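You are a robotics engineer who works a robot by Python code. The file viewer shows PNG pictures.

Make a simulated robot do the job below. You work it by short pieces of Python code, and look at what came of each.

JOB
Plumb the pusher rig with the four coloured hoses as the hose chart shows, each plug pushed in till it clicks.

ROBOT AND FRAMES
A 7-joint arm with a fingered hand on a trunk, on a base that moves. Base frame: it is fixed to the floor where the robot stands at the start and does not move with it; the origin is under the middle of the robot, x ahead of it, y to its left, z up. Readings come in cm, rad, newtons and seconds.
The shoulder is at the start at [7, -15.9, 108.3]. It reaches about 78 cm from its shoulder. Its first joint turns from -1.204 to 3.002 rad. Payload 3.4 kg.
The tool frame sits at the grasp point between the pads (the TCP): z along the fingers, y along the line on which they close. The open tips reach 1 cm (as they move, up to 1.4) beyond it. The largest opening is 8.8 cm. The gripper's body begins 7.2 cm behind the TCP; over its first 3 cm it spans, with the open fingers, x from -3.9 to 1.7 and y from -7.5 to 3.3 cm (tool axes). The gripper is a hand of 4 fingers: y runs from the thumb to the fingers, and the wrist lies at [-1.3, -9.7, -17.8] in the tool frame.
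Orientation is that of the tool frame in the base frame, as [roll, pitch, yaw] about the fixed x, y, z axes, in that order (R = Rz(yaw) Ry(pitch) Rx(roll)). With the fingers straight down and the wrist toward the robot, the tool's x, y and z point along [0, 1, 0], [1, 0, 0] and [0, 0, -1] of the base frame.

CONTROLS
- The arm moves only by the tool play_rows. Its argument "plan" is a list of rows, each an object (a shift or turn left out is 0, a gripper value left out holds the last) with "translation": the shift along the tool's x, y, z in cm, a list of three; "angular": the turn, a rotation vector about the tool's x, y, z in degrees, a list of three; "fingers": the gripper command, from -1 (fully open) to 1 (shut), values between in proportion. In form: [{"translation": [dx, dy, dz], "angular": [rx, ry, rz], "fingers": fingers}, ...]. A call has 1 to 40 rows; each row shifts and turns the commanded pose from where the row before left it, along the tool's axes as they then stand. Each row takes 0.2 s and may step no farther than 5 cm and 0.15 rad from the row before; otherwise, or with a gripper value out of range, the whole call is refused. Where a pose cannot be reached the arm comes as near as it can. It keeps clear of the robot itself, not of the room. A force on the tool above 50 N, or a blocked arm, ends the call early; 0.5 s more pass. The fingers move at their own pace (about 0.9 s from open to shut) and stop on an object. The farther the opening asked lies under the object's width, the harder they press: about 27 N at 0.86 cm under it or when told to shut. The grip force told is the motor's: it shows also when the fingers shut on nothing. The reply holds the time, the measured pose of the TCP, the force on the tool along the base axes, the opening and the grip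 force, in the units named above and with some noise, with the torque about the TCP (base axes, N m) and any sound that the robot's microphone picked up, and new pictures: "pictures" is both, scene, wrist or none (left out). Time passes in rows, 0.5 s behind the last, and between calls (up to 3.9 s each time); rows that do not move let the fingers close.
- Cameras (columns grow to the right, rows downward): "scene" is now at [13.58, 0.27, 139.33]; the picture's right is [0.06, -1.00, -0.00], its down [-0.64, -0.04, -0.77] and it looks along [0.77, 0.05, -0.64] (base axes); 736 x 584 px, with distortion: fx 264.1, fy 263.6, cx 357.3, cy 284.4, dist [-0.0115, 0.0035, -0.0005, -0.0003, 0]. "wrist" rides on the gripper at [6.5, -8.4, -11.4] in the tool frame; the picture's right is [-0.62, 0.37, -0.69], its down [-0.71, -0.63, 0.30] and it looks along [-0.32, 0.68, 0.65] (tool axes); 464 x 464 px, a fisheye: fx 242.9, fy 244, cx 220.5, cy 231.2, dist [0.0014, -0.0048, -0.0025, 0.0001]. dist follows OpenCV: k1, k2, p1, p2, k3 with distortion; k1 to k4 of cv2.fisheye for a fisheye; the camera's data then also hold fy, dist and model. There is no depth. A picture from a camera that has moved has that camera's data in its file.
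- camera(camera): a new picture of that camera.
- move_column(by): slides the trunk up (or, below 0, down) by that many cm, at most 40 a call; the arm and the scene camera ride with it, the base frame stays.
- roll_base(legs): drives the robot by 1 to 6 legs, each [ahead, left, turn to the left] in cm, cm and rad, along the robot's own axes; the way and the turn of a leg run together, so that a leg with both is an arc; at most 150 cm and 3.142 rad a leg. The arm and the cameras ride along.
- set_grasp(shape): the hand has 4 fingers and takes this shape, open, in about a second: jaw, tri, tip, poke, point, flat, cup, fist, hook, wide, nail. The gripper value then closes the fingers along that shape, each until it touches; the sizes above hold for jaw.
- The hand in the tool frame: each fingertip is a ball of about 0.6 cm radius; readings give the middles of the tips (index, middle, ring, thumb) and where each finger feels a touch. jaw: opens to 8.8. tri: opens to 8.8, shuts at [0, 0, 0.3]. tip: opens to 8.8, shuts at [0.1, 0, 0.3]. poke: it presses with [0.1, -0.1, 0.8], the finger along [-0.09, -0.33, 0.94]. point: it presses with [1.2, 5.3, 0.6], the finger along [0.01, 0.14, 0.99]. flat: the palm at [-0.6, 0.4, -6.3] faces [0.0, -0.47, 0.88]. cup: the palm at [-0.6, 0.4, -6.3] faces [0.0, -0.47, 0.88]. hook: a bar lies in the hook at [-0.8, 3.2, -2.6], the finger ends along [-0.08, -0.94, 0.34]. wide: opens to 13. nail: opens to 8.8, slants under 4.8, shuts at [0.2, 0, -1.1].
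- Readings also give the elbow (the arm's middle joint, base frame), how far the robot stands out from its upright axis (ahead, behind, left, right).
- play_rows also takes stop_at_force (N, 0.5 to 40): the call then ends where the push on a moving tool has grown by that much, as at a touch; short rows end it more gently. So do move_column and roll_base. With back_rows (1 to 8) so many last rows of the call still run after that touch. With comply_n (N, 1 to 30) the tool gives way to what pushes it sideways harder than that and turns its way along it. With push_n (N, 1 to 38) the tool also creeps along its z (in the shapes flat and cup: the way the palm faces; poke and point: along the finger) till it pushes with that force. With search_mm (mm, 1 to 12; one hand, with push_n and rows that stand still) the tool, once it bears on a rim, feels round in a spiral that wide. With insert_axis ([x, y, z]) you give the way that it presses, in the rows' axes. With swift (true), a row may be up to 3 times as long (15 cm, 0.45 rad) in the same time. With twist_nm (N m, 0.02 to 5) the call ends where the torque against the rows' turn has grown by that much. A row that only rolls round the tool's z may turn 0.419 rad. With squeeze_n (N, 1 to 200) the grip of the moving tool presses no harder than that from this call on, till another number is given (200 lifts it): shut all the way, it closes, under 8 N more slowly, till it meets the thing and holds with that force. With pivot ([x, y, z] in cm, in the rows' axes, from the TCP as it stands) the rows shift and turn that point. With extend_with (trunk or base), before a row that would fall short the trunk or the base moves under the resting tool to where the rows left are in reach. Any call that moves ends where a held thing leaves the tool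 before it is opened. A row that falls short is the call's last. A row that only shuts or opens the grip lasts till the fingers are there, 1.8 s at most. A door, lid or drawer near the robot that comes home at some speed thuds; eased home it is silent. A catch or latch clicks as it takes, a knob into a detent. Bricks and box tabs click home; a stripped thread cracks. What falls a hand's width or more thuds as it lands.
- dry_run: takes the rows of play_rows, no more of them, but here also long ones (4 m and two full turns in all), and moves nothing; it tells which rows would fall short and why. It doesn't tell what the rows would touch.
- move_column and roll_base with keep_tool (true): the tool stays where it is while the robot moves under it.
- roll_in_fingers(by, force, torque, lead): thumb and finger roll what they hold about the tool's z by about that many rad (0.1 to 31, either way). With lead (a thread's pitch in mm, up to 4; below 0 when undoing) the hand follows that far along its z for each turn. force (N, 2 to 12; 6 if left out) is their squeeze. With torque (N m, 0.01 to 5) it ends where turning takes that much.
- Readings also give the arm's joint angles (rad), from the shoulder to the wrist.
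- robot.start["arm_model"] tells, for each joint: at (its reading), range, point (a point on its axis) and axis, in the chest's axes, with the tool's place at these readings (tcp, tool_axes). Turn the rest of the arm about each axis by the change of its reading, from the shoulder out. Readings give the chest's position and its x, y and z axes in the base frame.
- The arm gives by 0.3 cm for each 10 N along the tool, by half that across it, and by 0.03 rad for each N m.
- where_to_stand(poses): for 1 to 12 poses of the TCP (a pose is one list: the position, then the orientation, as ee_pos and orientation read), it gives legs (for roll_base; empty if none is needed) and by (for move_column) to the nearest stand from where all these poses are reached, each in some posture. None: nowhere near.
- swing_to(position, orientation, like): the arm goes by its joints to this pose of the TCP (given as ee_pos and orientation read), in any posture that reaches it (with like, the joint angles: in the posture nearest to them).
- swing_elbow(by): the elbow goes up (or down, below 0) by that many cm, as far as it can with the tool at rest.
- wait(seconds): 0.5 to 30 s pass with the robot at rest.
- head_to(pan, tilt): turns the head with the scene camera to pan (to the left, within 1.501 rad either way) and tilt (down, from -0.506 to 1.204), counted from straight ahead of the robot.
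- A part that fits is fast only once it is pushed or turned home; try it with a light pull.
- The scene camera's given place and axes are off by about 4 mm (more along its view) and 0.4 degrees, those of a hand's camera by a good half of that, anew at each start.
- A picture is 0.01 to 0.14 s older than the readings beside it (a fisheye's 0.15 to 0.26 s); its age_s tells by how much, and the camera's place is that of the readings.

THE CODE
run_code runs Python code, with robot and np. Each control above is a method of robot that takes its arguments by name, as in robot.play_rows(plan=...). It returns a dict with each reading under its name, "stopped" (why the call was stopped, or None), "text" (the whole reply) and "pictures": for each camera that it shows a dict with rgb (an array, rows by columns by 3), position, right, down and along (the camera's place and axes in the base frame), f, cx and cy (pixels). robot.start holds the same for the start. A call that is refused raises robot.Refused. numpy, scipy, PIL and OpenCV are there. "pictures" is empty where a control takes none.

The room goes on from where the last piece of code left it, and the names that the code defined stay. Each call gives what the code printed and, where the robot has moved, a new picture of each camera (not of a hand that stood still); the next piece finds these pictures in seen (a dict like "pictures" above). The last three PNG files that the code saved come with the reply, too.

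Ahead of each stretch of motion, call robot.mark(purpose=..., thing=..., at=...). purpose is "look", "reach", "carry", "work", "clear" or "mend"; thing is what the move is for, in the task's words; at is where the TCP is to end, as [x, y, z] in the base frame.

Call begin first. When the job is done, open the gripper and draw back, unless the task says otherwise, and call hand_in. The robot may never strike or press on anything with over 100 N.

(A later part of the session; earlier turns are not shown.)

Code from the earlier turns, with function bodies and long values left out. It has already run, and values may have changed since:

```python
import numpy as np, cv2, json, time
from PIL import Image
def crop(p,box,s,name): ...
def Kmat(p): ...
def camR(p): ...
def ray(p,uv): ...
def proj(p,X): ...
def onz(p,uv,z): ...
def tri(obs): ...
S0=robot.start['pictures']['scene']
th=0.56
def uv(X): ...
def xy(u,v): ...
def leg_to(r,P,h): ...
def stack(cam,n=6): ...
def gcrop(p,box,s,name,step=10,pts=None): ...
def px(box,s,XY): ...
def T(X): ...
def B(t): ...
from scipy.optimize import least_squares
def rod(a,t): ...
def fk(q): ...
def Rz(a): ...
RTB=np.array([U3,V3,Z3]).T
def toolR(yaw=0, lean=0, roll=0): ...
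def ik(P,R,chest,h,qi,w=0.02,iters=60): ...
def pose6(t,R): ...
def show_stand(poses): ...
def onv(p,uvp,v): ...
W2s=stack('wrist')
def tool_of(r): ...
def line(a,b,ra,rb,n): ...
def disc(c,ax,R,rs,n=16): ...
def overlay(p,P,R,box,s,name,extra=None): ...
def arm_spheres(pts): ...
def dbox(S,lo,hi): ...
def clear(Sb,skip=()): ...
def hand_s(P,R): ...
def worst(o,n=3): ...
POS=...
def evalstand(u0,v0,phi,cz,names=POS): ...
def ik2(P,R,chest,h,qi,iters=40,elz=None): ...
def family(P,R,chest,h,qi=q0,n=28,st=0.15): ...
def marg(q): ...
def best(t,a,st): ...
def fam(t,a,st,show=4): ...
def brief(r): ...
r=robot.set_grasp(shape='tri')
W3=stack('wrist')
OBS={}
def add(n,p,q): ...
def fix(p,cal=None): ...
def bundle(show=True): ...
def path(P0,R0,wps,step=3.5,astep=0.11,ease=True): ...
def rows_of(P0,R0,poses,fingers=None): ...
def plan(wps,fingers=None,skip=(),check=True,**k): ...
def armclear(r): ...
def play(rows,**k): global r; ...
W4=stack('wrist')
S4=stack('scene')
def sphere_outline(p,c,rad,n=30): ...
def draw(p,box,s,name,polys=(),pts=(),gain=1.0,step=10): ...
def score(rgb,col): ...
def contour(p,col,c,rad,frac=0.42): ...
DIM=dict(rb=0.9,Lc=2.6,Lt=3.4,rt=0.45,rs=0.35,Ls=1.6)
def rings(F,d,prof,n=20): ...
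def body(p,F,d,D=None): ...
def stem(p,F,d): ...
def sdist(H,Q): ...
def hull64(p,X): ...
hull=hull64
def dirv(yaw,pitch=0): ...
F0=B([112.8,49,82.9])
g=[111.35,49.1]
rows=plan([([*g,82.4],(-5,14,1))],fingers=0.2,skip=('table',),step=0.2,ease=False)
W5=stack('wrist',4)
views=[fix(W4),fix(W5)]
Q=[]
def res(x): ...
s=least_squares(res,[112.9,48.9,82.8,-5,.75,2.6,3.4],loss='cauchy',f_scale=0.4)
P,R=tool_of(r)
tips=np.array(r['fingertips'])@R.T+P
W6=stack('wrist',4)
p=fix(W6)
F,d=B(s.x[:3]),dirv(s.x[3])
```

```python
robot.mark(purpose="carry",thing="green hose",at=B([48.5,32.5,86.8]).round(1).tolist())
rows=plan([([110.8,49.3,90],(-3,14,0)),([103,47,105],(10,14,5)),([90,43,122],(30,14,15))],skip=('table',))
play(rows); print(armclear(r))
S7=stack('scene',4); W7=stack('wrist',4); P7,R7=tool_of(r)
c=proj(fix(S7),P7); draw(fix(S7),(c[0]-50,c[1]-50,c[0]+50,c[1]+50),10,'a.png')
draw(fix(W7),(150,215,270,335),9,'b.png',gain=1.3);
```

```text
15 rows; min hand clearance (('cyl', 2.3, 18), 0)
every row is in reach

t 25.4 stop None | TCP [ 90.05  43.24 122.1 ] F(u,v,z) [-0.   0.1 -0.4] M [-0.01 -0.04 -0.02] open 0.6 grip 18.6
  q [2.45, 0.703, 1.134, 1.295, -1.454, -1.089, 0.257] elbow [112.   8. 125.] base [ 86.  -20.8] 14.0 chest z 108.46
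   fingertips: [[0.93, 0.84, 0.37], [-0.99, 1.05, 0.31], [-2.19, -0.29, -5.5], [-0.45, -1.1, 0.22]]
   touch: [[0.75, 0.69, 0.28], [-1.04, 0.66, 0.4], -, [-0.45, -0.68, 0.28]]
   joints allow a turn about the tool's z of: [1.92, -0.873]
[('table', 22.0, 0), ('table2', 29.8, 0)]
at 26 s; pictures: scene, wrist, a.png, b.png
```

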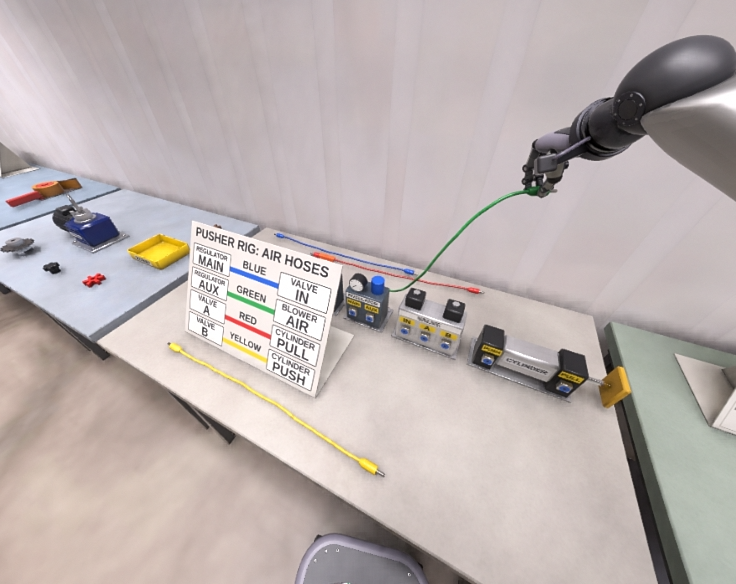

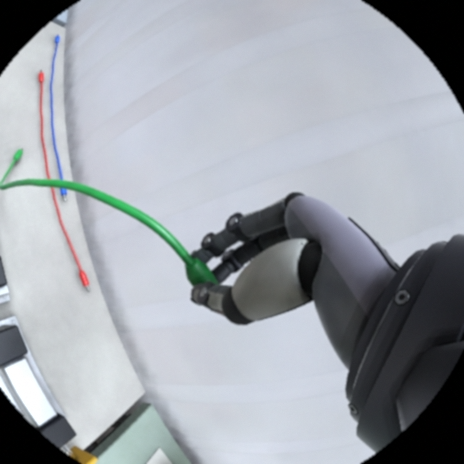

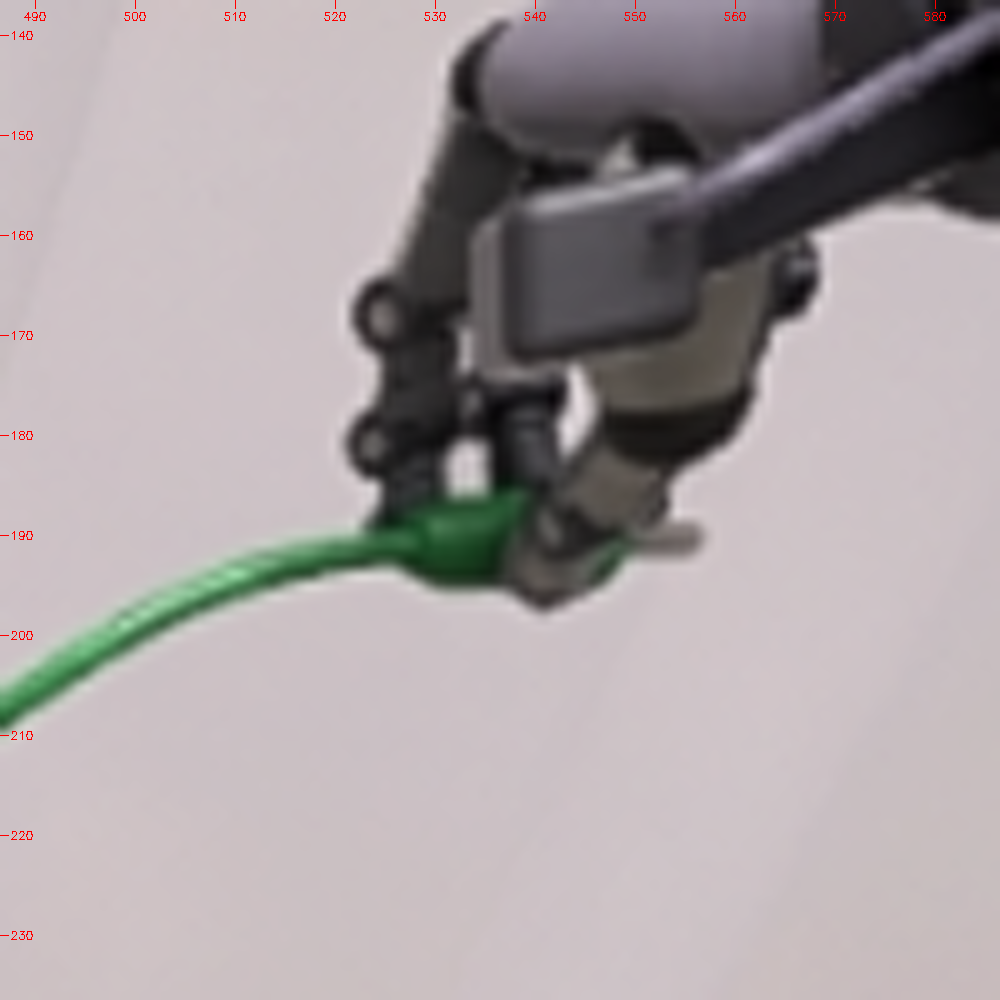

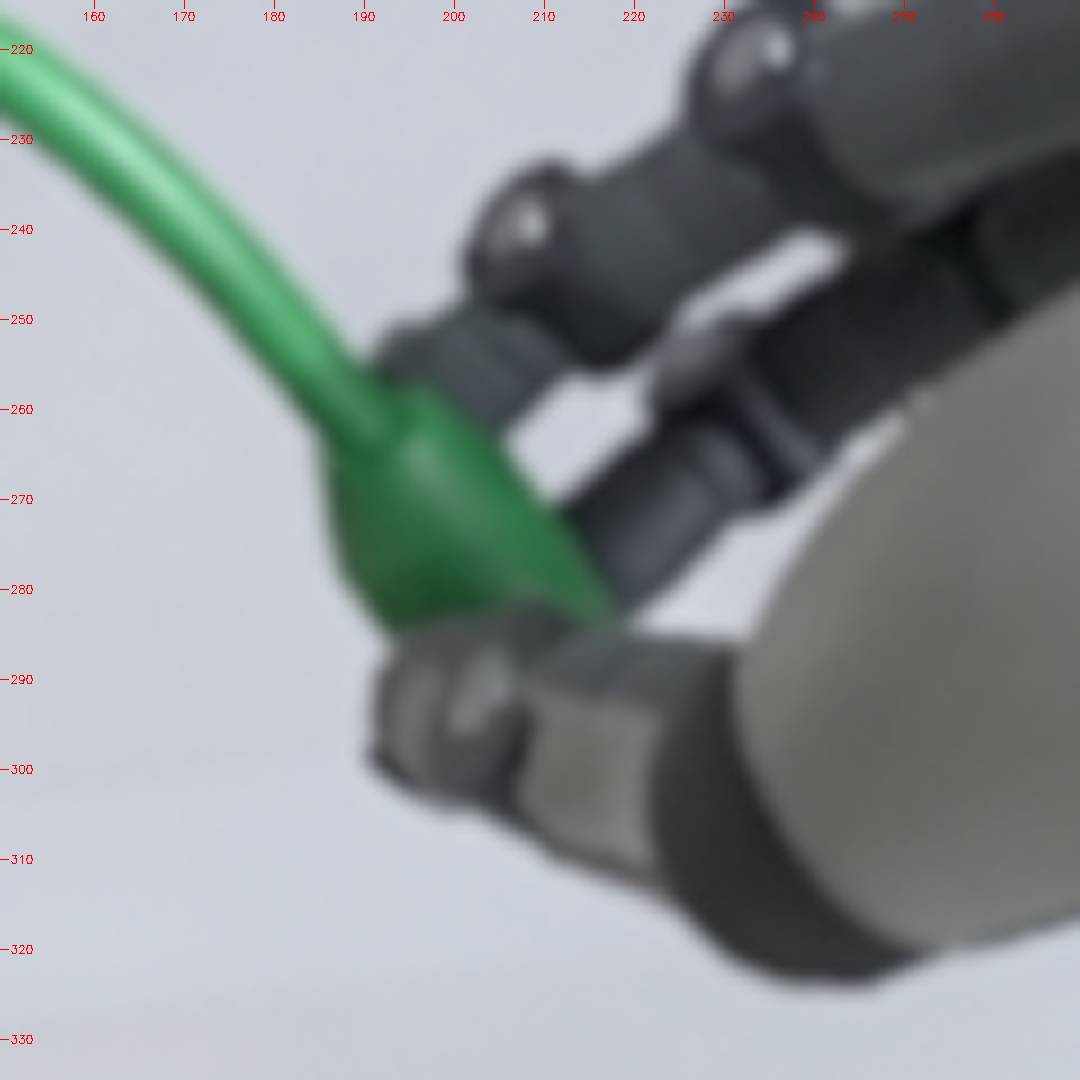

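```python
DIM.update(rb=0.75,Lc=2.5,Lt=3.3,rt=0.45)
def inhand(x):  # front face centre (tool), tilt toward +y and +z in deg of the plug's axis (-x)
    d=np.array([-1,np.tan(np.radians(x[3])),np.tan(np.radians(x[4]))]); return np.array(x[:3]),d/np.linalg.norm(d)
def totool(p,P,R):
    q=dict(fix(p)); q['position']=R.T@(q['position']-P)
    for k in ('right','down','along'): q[k]=R.T@q[k]
    return q
def wtool(p):
    return totool(p,*p['tool'])
W7['tool']=(P7,R7); S7['tool']=(P7,R7)
w=wtool(W7); sc=wtool(S7)
cS=proj(fix(S7),P7); boxS=(int(cS[0]-50),int(cS[1]-50))
wq=px((150,215),9,[(327,500),(340,570),(365,610),(385,635),(470,405),(500,440),(545,510),(580,560),(612,605),(420,388)])
sq=px(boxS,10,[(450,502),(500,494),(450,586),(490,586),(625,560)])
def res(x):
    F,d=inhand(x)
    return np.r_[sdist(body(w,F,d),wq),sdist(body(sc,F,d),sq),proj(sc,F+d*1.5)-px(boxS,10,(698,539)),proj(sc,F+d*0.7)[1]-px(boxS,10,(665,540))[1],proj(sc,F-d*3.4)[1]-px(boxS,10,(410,544))[1],(proj(w,F-d*3.3)-px((150,215),9,(372,432)))*0.5]
s=least_squares(res,[-1.6,0,0,0,14],loss='soft_l1'); print(s.x,res(s.x).round(1))
F,d=inhand(s.x); tips=np.array(r['fingertips'])
draw(w,(150,215,270,335),9,'a.png',[body(w,F,d),stem(w,F,d)]+[sphere_outline(w,t,0.5) for t in tips],gain=1.3)
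draw(sc,(510,160,570,220),16,'b.png',[body(sc,F,d),stem(sc,F,d)]+[sphere_outline(sc,t,0.5) for t in tips],gain=1.3);
print(sc['position'])
```

```text
[-1.792  0.041  1.053 -6.095 11.129] [-0.   0.1  0.3  0.   1.4  0.2 -0.4  0.   0.5 -0.2 -0.5 -0.1 -0.2 -0.1  0.3  0.  -0.1 -0.2 -0.3  0.1 -0.4]
[ 25.41  -34.701 -33.824]
at 26 s; pictures: a.png, b.png
```

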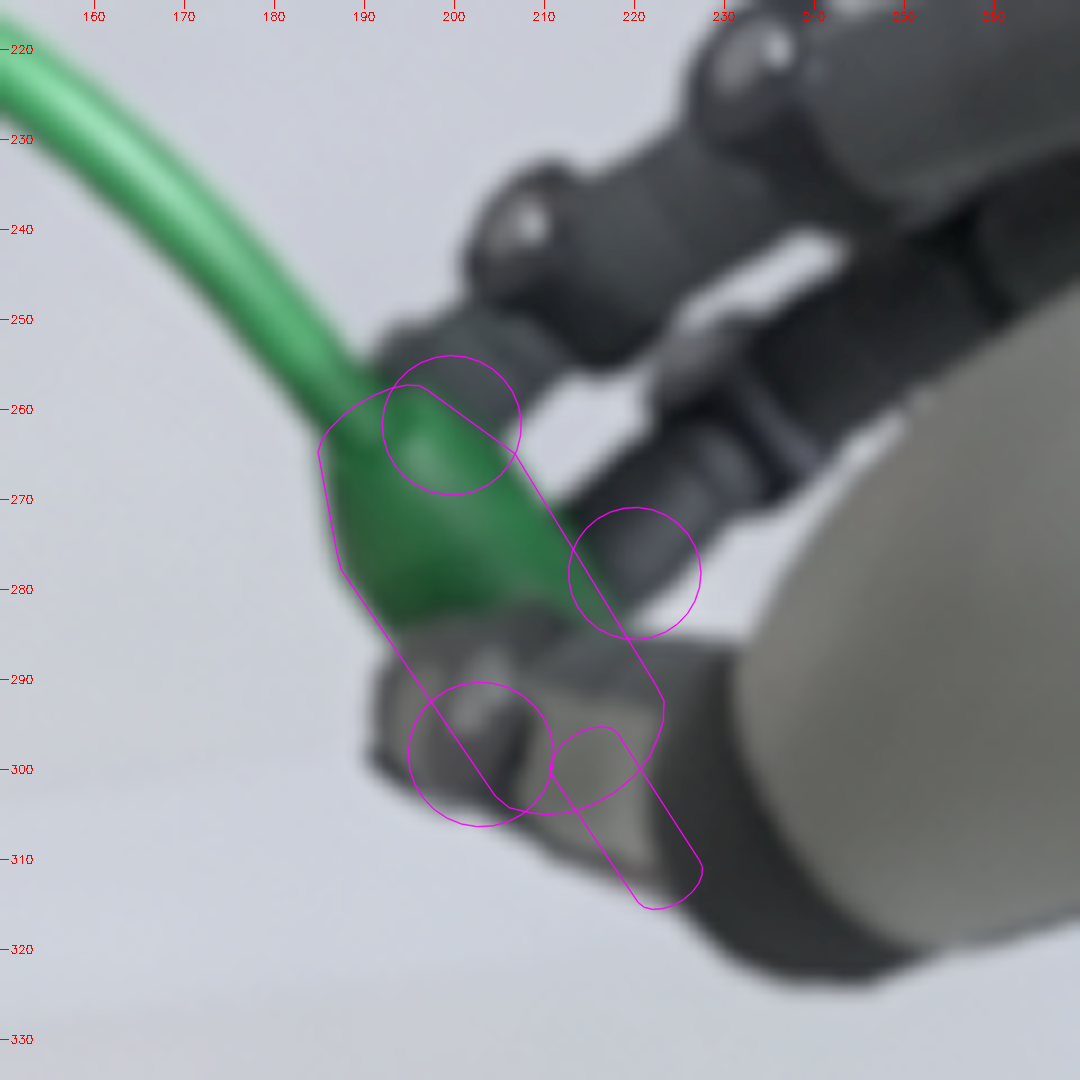

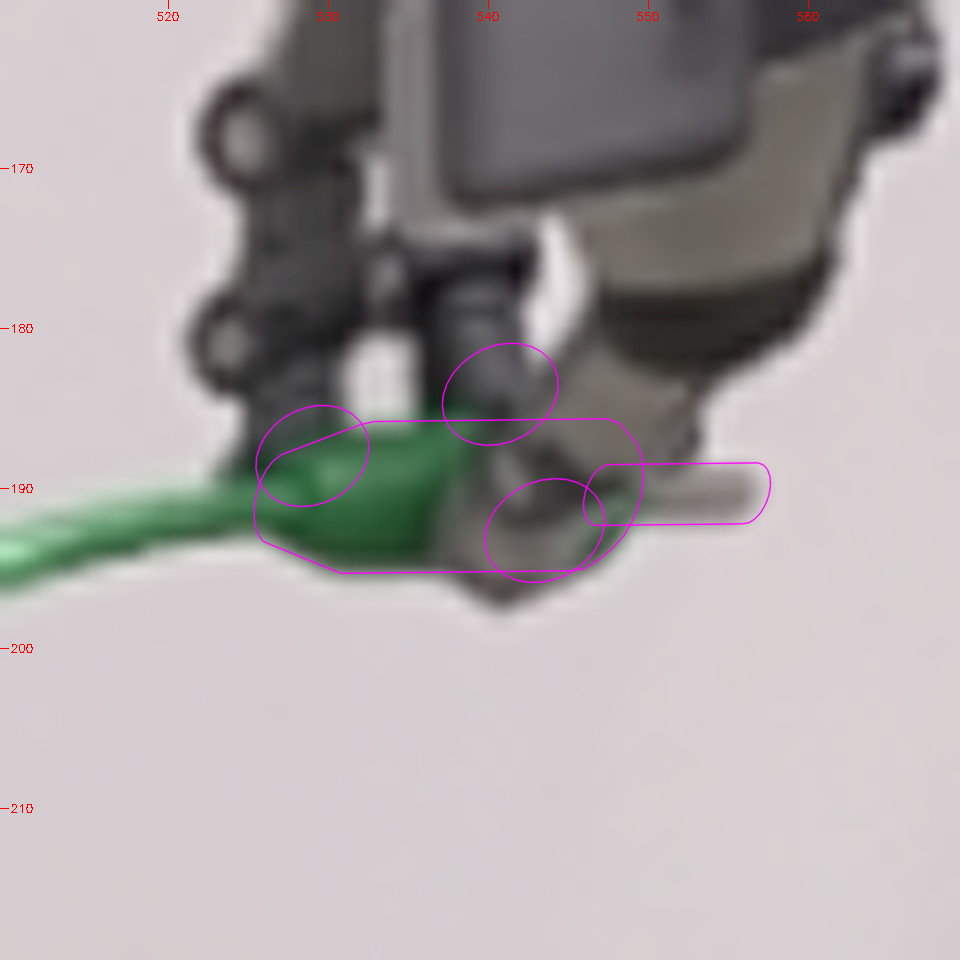

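```python
rows=plan([([90,46,136],(25,20,25)),([100,44,148],(25,25,38))],skip=('table',),step=2.8)
play(rows); print(armclear(r))
S8=stack('scene',3)
draw(fix(S8),(400,0,736,420),2.5,'a.png',step=20)
W8=stack('wrist',3)
draw(fix(W8),(150,215,270,335),9,'b.png',gain=1.3);
```

```text
13 rows; min hand clearance (('wall', 21.6, 59), 6)
would fall short: row 10, 13 (row 10: the arm is stretched; short by 2.9 cm and 0.035 rad; the last pose is in reach with the trunk moved by 10.0 cm; with extend_with the robot looks for a place from which the rows are in reach)

t 28.2 stop stopped in row 11: the held thing left the tool; the commanded pose is now the measured one | TCP [ 92.69  45.8  141.49] F(u,v,z) [0.4 0.6 0. ] M [ 0.01 -0.02  0.  ] open 0.03 grip 20.3
  q [2.468, 0.227, 1.203, 0.311, -1.377, -1.131, -0.175] elbow [ 99.   8. 129.] base [ 86.  -20.8] 14.0 chest z 108.48
   fingertips: [[0.87, 0.32, 0.34], [-0.69, 0.62, 0.38], [-2.12, -0.63, -4.69], [-0.14, -0.15, 0.24]]
   out of reach, approached as far as the arm can: row 10 (row 10: the arm is stretched; short by 1.9 cm and 0.035 rad)
   joints allow a turn about the tool's z of: [0.698, 0.0]
   heard: thud
   stopped in row 11: the held thing left the tool; the commanded pose is now the measured one
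[('table', 22.0, 0), ('table2', 29.8, 0)]
at 32 s; pictures: scene, wrist, a.png, b.png
```

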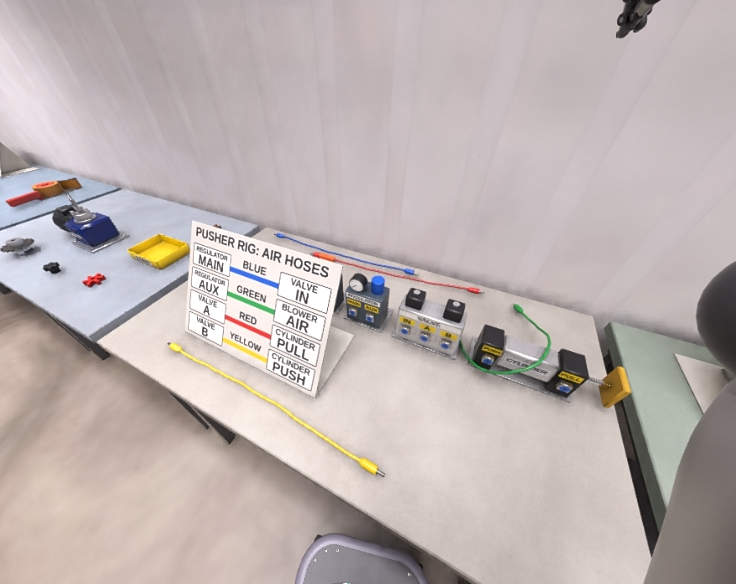

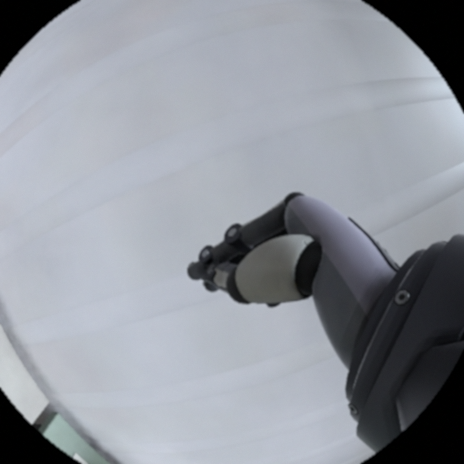

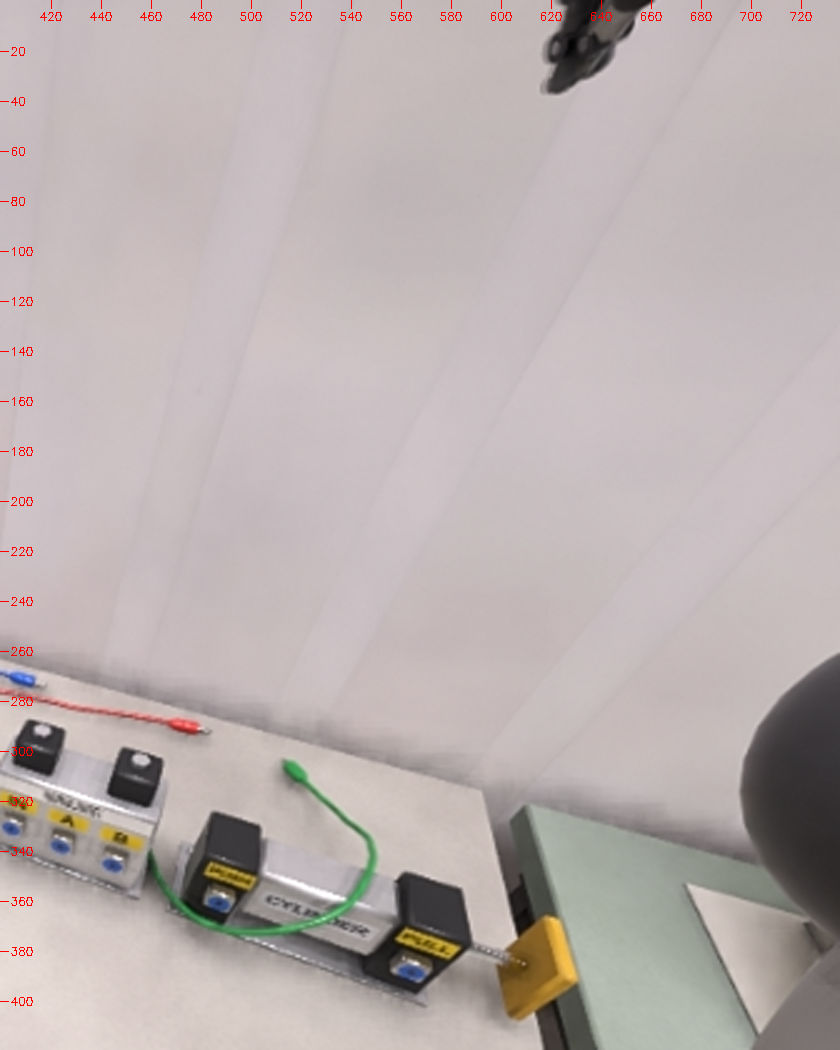

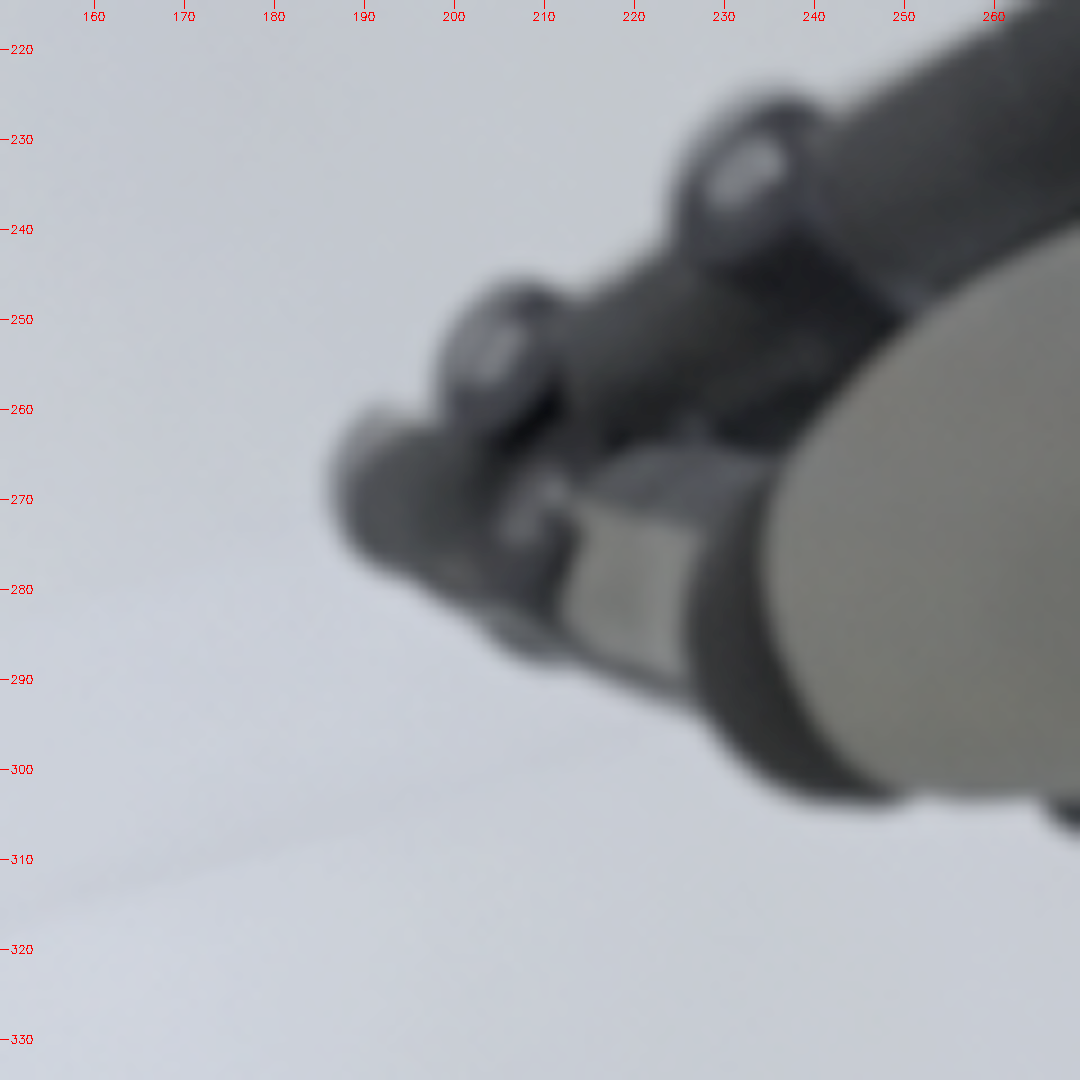

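```python
S8=stack('scene',8)
draw(fix(S8),(420,280,600,400),7,'a.png')
x,y,h=r['robot x, y, heading']
def stand_uv(s):
    if s is None or s.get('legs') is None: return None
    X,Y,H=r['robot x, y, heading']
    for a,l,t in s['legs']:
        X+=a*np.cos(H+t/2)-l*np.sin(H+t/2); Y+=a*np.sin(H+t/2)+l*np.cos(H+t/2); H+=t
    return uv([X,Y]).round(1),round(np.degrees(H-th)),s['by']
for v in (60,65,70,75,80,90,110):
    s=robot.where_to_stand(poses=[pose6([75,v,83],toolR(0))]); print(v,stand_uv(s), s.get('text','')[:100] if s else None)
print(T(onz(fix(S8),[(514,305),(523,311),(545,333)],82.8)))
```

```text
60 (array([73.3, -0.7]), 14, 0.0) legs: [[22.5, 7.5, 0.0]]
by: 0.0
65 (array([73.3, -0.7]), 14, 0.0) legs: [[22.5, 7.5, 0.0]]
by: 0.0
70 (array([73.3, -0.7]), 14, 0.0) legs: [[22.5, 7.5, 0.0]]
by: 0.0
75 None legs: None
by: None
80 None legs: None
by: None
90 None legs: None
by: None
110 None legs: None
by: None
[[ 99.797  60.16   82.8  ]
 [102.204  58.618  82.8  ]
 [107.508  52.317  82.8  ]]
at 35 s; pictures: scene, wrist, a.png
```

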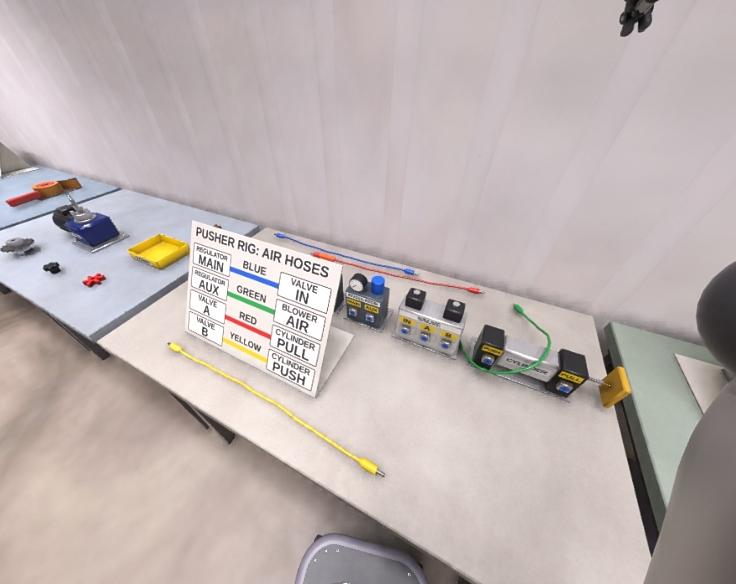

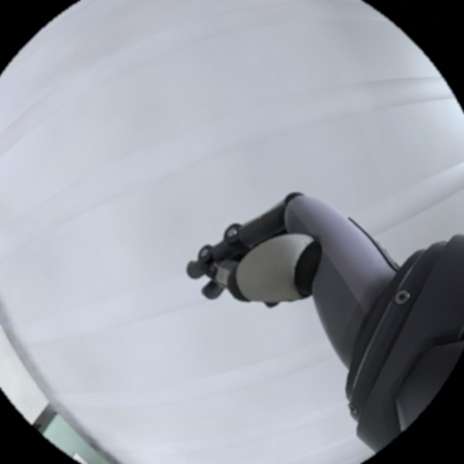

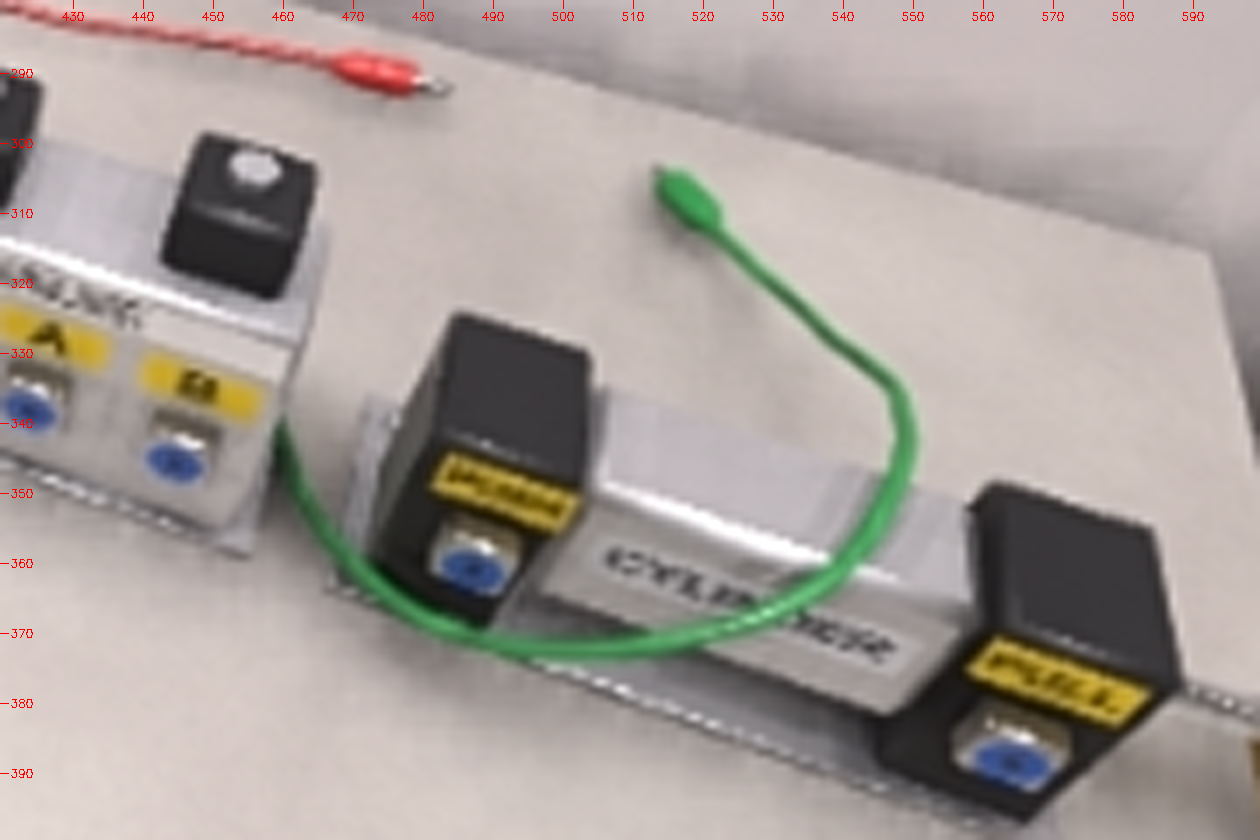

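```python
for yaw in (125,140):
    s=robot.where_to_stand(poses=[pose6([101,58,83],toolR(yaw,15,0)),pose6([101,58,92],toolR(yaw,15,0))]); print(yaw,stand_uv(s))
s=robot.where_to_stand(poses=[pose6([101,58,83],toolR(135,15,0)),pose6([67,62.5,83],toolR(0,15,0)),pose6([88,62.8,83],toolR(8,15,0))]); print(stand_uv(s))
for st in [(84,-4,30,108),(82,-4,40,108),(86,-2,14,108)]:
    print(st)
    for n,(t,a) in {'g2':([101,58,83],(135,15,0)),'hover':([101,56,95],(135,15,0)),'AIR':POS['AIR']}.items(): print('  ',n); fam(t,a,st,4)
```

```text
125 None
140 None
None
(84, -4, 30, 108)
   g2
      [ 0.95  1.1   2.45  0.73 -1.33 -1.84 -2.32] 0.11 3.9 [108.  33. 102.]
      [ 1.67  0.52 -0.97  0.73 -1.81  1.84  0.09] 0.17 3.9 [ 96.  38. 109.]
      [1.16 1.17 1.98 0.73 2.08 1.74 0.78] 0.27 3.9 [109.  33. 104.]
      [ 1.91  0.79 -0.26  0.73  0.5  -1.59 -2.87] 0.13 3.9 [102.  37. 112.]
   hover
      [ 1.22  1.28  2.27  0.97 -1.15 -1.95 -2.07] 0.06 5.9 [112.  32. 106.]
      [ 2.46  1.08  0.17  0.97 -0.29 -1.65 -2.42] 0.36 5.9 [110.  31. 117.]
      [1.7  1.33 1.56 0.97 2.22 1.84 1.  ] 0.17 5.9 [112.  31. 109.]
      [ 2.35  0.68 -0.53  0.97  0.47 -1.68 -2.82] 0.18 5.9 [102.  34. 121.]
   AIR
      [ 1.73  0.46  0.94  1.99 -0.43  0.7  -1.17] 0.53 1.8 [ 90.  38. 110.]
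      [ 2.11  0.02  0.48  1.99 -0.5   0.96 -0.5 ] 0.42 3.2 [ 81.  31. 120.]
      [ 1.85  0.36  0.8   1.99  2.66 -0.76  2.17] 0.2 2.4 [ 88.  37. 114.]
      [ 2.22 -0.24  0.32  1.99  2.68 -1.09  2.93] 0.08 3.2 [ 76.  26. 122.]
(82, -4, 40, 108)
   g2
      [ 0.65  1.38  2.49  0.72 -1.06 -1.79 -2.44] 0.08 3.9 [106.  34. 104.]
      [ 1.95  1.37  0.58  0.71 -0.45 -1.63 -2.61] 0.37 3.9 [105.  35. 109.]
      [0.88 1.42 2.13 0.71 2.21 1.75 0.67] 0.26 3.9 [106.  34. 105.]
      [ 2.02  1.03 -0.42  0.72  0.47 -1.63 -2.94] 0.06 3.9 [100.  37. 112.]
   hover
      [ 2.89  1.6   0.48  0.96 -1.03 -1.95 -2.19] 0.06 5.9 [109.  31. 108.]
      [ 1.27  1.58  2.04  0.96 -0.98 -1.92 -2.21] 0.08 5.9 [109.  31. 109.]
      [2.13 1.58 1.2  0.96 2.14 1.93 0.94] 0.08 5.9 [109.  31. 108.]
      [-0.59  2.28  2.35  0.96  0.4  -1.72 -2.88] 0.12 5.9 [100.  34. 121.]
   AIR
     none
(86, -2, 14, 108)
   g2
      [ 1.09  0.69  2.5   0.74 -1.59 -1.88 -2.22] 0.07 3.9 [110.  33. 100.]
      [ 1.68  0.15 -0.88  0.74 -1.81  1.78  0.18] 0.23 3.9 [ 99.  37. 109.]
      [1.36 0.81 1.71 0.74 2.14 1.66 0.86] 0.34 3.9 [112.  33. 104.]
      [ 1.83  0.43 -0.11  0.74  0.53 -1.54 -2.78] 0.22 3.9 [105.  36. 112.]
   hover
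      [ 1.32  0.87  2.26  0.98 -1.27 -1.94 -1.96] 0.06 5.9 [114.  32. 105.]
      [ 2.16  0.74  0.45  0.98 -0.16 -1.57 -2.4 ] 0.44 5.9 [112.  32. 118.]
      [1.72 0.95 1.45 0.98 2.33 1.73 1.05] 0.28 5.9 [115.  32. 111.]
      [ 2.21  0.39 -0.22  0.98  0.49 -1.62 -2.72] 0.28 5.9 [105.  33. 121.]
   AIR
      [ 1.62  0.07  1.09  1.75 -0.35  0.59 -1.26] 0.47 1.7 [ 92.  36. 108.]
      [ 1.92 -0.16  0.8   1.75 -0.47  0.74 -0.72] 0.25 3.2 [ 87.  33. 116.]
      [ 1.74 -0.01  0.97  1.76  2.73 -0.64  2.1 ] 0.13 2.6 [ 90.  35. 111.]
      [ 2.1  -0.35  0.64  1.76  2.67 -0.85  2.73] 0.05 3.2 [ 83.  29. 119.]
at 35 s; pictures: scene, wrist
```

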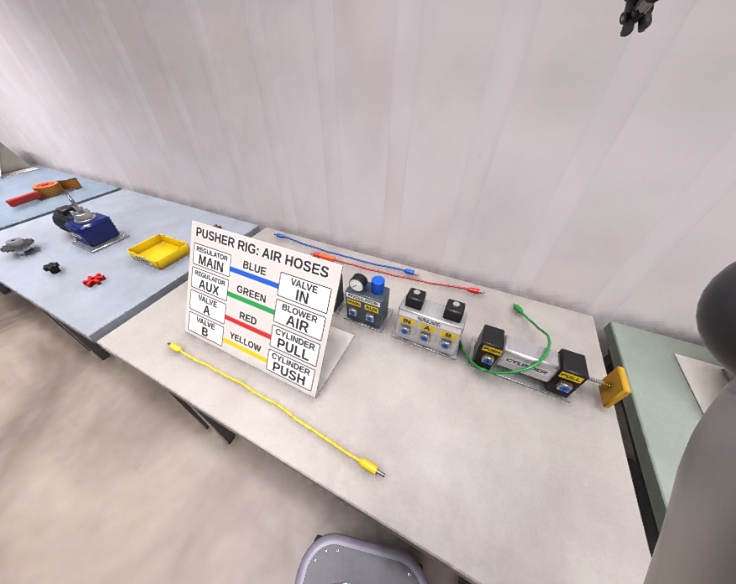

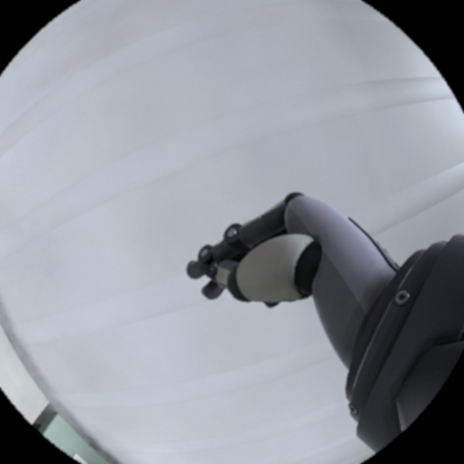

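```python
robot.mark(purpose="mend",thing="green hose's plug",at=B([101,58,83.2]).round(1).tolist())
leg=leg_to(r,xy(83,-5),th+np.radians(28)); print(leg)
r=robot.roll_base(legs=[leg],keep_tool=True); brief(r); print(r['stands out'])
r=robot.head_to(pan=-0.4,tilt=0.9)
r=robot.set_grasp(shape='nail'); brief(r)
S9=stack('scene',6)
c=proj(fix(S9),B([95,48,85])); draw(fix(S9),(c[0]-80,c[1]-70,c[0]+80,c[1]+70),7,'a.png');
```

```text
[15.827001350187583, -2.8687747456918995, 0.2446921905584123]
t 39.4 stop None | TCP [ 93.    45.79 141.45] F(u,v,z) [-0.1 -1.1 -0.3] M [-0.01  0.01 -0.02] open 0.03 grip 26.3
  q [2.979, 0.932, 1.264, 1.436, -1.749, -1.602, 0.276] elbow [111.  22. 127.] base [83.  -4.9] 27.7 chest z 108.39
   fingertips: [[0.72, -0.2, 0.23], [-0.79, -0.79, -0.29], [-2.1, -0.36, -5.39], [-0.08, 1.46, -0.63]]
[42.4, 25.6, 26.3, 43.7]
t 42.5 stop None | TCP [ 93.    45.79 141.45] F(u,v,z) [-1.   0.1  0.2] M [ 0.03 -0.01  0.01] open 7.98 grip 0.1
  q [2.979, 0.932, 1.264, 1.436, -1.749, -1.602, 0.276] elbow [111.  22. 127.] base [83.  -4.9] 27.7 chest z 108.39
   fingertips: [[0.28, 4.68, 0.31], [-0.61, -0.49, -3.86], [-2.08, -0.59, -4.59], [0.02, -4.31, 0.32]]
at 43 s; pictures: scene, wrist, a.png
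```

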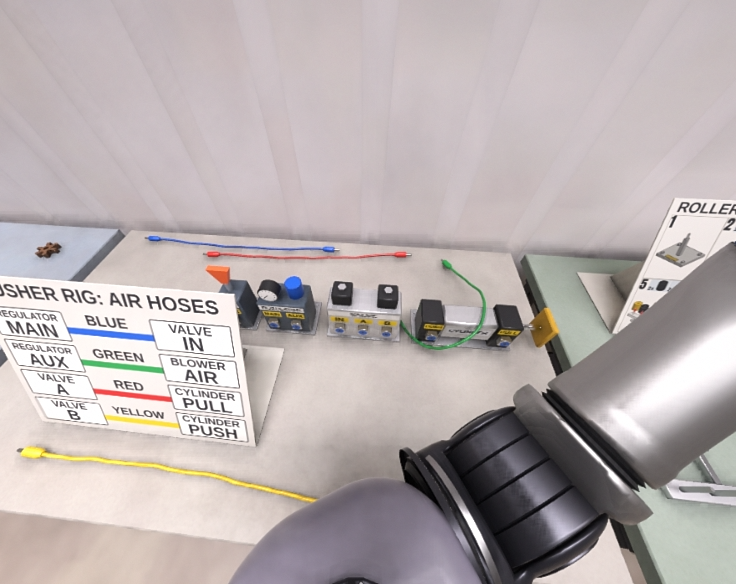

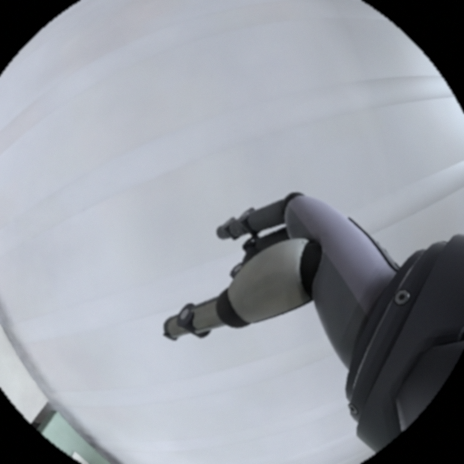

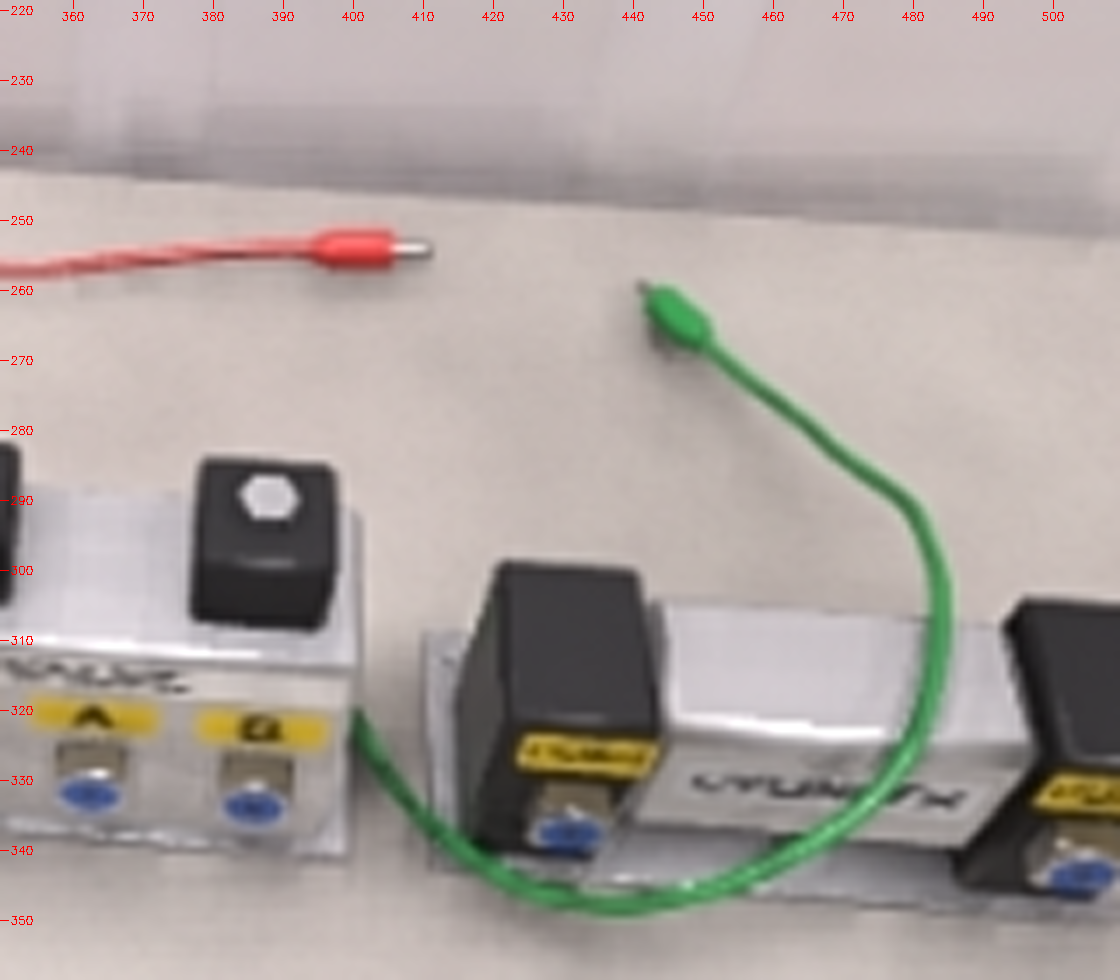

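```python
def blob(p,c,rad=6):
    x0,y0=int(round(c[0]))-rad,int(round(c[1]))-rad; sc=score(p['rgb'][y0:y0+2*rad+1,x0:x0+2*rad+1],'blue')
    big=cv2.resize(sc,None,fx=6,fy=6,interpolation=cv2.INTER_CUBIC); e=np.r_[big[0],big[-1],big[:,0],big[:,-1]]; lo=np.median(e)
    m=(big>lo+0.5*(big.max()-lo)).astype(np.uint8); n,lab,st,ce=cv2.connectedComponentsWithStats(m); k=1+np.argmin(np.linalg.norm(ce[1:]-big.shape[0]/2,axis=1)-0.02*st[1:,4])
    H=cv2.convexHull(np.argwhere(lab==k)[:,::-1].astype(np.int32)); M=cv2.moments(H)
    return (np.array([M['m10'],M['m01']])/M['m00']+0.5)/6-0.5+[x0,y0]
NAMES=['MAIN','AUX','IN','A','B','PUSH','PULL']; g0={'MAIN':59.3,'AUX':64.3,'IN':73.9,'A':78.9,'B':83.9,'PUSH':93.5,'PULL':108.5}
for n in NAMES:
    OBS[n]=[(p,blob(p,q,5 if p['model']=='radial' else 8)) for p,q in OBS[n]]
    q=blob(S9,proj(fix(S9),B([g0[n],34,86.6])),6); add(n,S9,q)
add('red',S9,(400.7,253.7)); add('red',S8,px((420,280),7,(382,74)))
# thumb and index tips seen by the hand camera
PTS=bundle()
b9=(int(c[0]-80),int(c[1]-70))
for n,a,b_ in [('tip',(657,168),(642,286)),('rear',(717,222),(706,340))]:
    X,e=tri([(fix(S8),px((420,280),7,a)),(fix(S9),px(b9,7,b_))]); print(n,T(X),e)
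draw(fix(S9),(190,250,330,360),9,'a.png',pts=proj(fix(S9),B([[u,34,86.6] for u in (48,49,50,51,52,59.3,64.3)])));
```

```text
{'radial': array([ 0.145,  0.102,  0.11 , -0.172, -0.048,  0.526]), 'fisheye': array([ 0.049, -0.057,  0.008,  0.001,  0.219,  0.166])} rms 0.18735047175929068
MAIN [59.36 34.33 86.76] [[-0.1, 0.1], [0.2, -0.2], [-0.0, 0.1]]
AUX [64.37 34.27 86.73] [[-0.2, 0.1], [0.0, -0.2], [0.2, 0.1]]
IN [73.89 34.21 86.79] [[-0.1, 0.0], [0.2, -0.0], [-0.1, 0.0]]
A [78.93 33.98 86.97] [[0.0, 0.1], [0.1, -0.1], [-0.1, 0.0]]
B [83.97 34.13 86.61] [[0.2, 0.4], [-0.2, -0.2], [0.2, 0.0], [-0.0, -0.1]]
PUSH [93.49 33.87 86.56] [[-0.1, 0.1], [0.1, -0.1], [0.2, -0.0], [-0.2, 0.1], [-0.1, -0.2]]
PULL [108.58  33.58  86.54] [[0.0, 0.1], [0.1, 0.2], [0.1, 0.2], [0.1, -0.2], [-0.1, -0.0]]
corner [120.97  66.54  81.53] [[-0.1, -0.2], [0.3, -0.0], [-0.2, 0.4]]
red [88.35 62.87 82.28] [[0.1, 0.0], [-0.1, -0.4], [0.1, 0.3], [0.0, 0.2], [-0.1, -0.2]]
blue [67.16 62.37 83.15] [[0.0, 0.0], [-0.0, -0.0]]
green [111.51  48.98  82.91] [[0.5, 0.4], [-0.3, -0.3]]
yl [22.22  7.84 82.79] [[0.1, -0.7], [-0.3, 0.3], [-0.0, -0.1]]
tip [99.797 61.198 82.517] [[0.2, -0.0], [-0.2, 0.1]]
rear [101.515  57.085  83.948] [[-0.1, 0.0], [0.1, -0.0]]
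at 43 s; pictures: a.png
```

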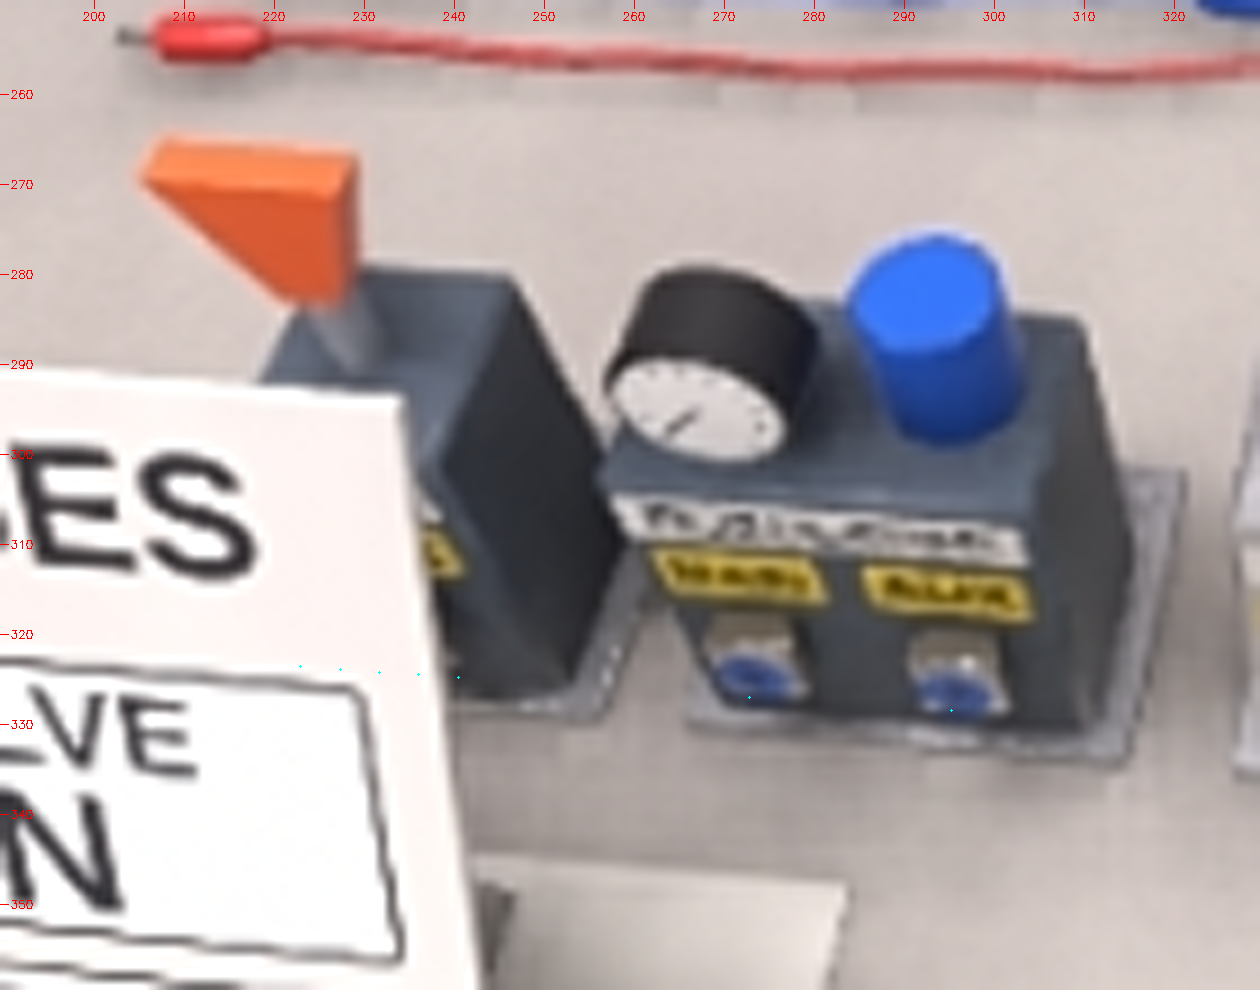

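```python
print('rib tip',T(onz(fix(S9),px((190,250),9,[(514,893),(848,886),(478,850)]),82.4)))
print('blower top',T(onz(fix(S9),px((190,250),9,[(510,277),(445,467)]),93.1)),'plate',T(onz(fix(S9),px((190,250),9,[(603,720),(690,728)]),82.4)))
print('nozzle',onv(fix(S9),px((190,250),9,[(140,180),(335,200),(358,365)]),38.5))
draw(fix(W4),(210,300,400,464),6,'a.png',gain=1.2)
draw(fix(S9),(560,180,736,340),6,'b.png')
draw(fix(S0),(520,125,610,215),10,'c.png');
```

```text
rib tip [[53.226 30.323 82.4  ]
 [61.514 31.146 82.4  ]
 [51.924 31.389 82.4  ]]
blower top [[52.998 41.469 93.1  ]
 [53.404 35.883 93.1  ]] plate [[53.932 35.246 82.4  ]
 [56.283 35.188 82.4  ]]
nozzle [[48.098 38.5   99.613]
 [52.311 38.5   99.303]
 [50.382 38.5   93.219]]
at 43 s; pictures: a.png, b.png, c.png
```

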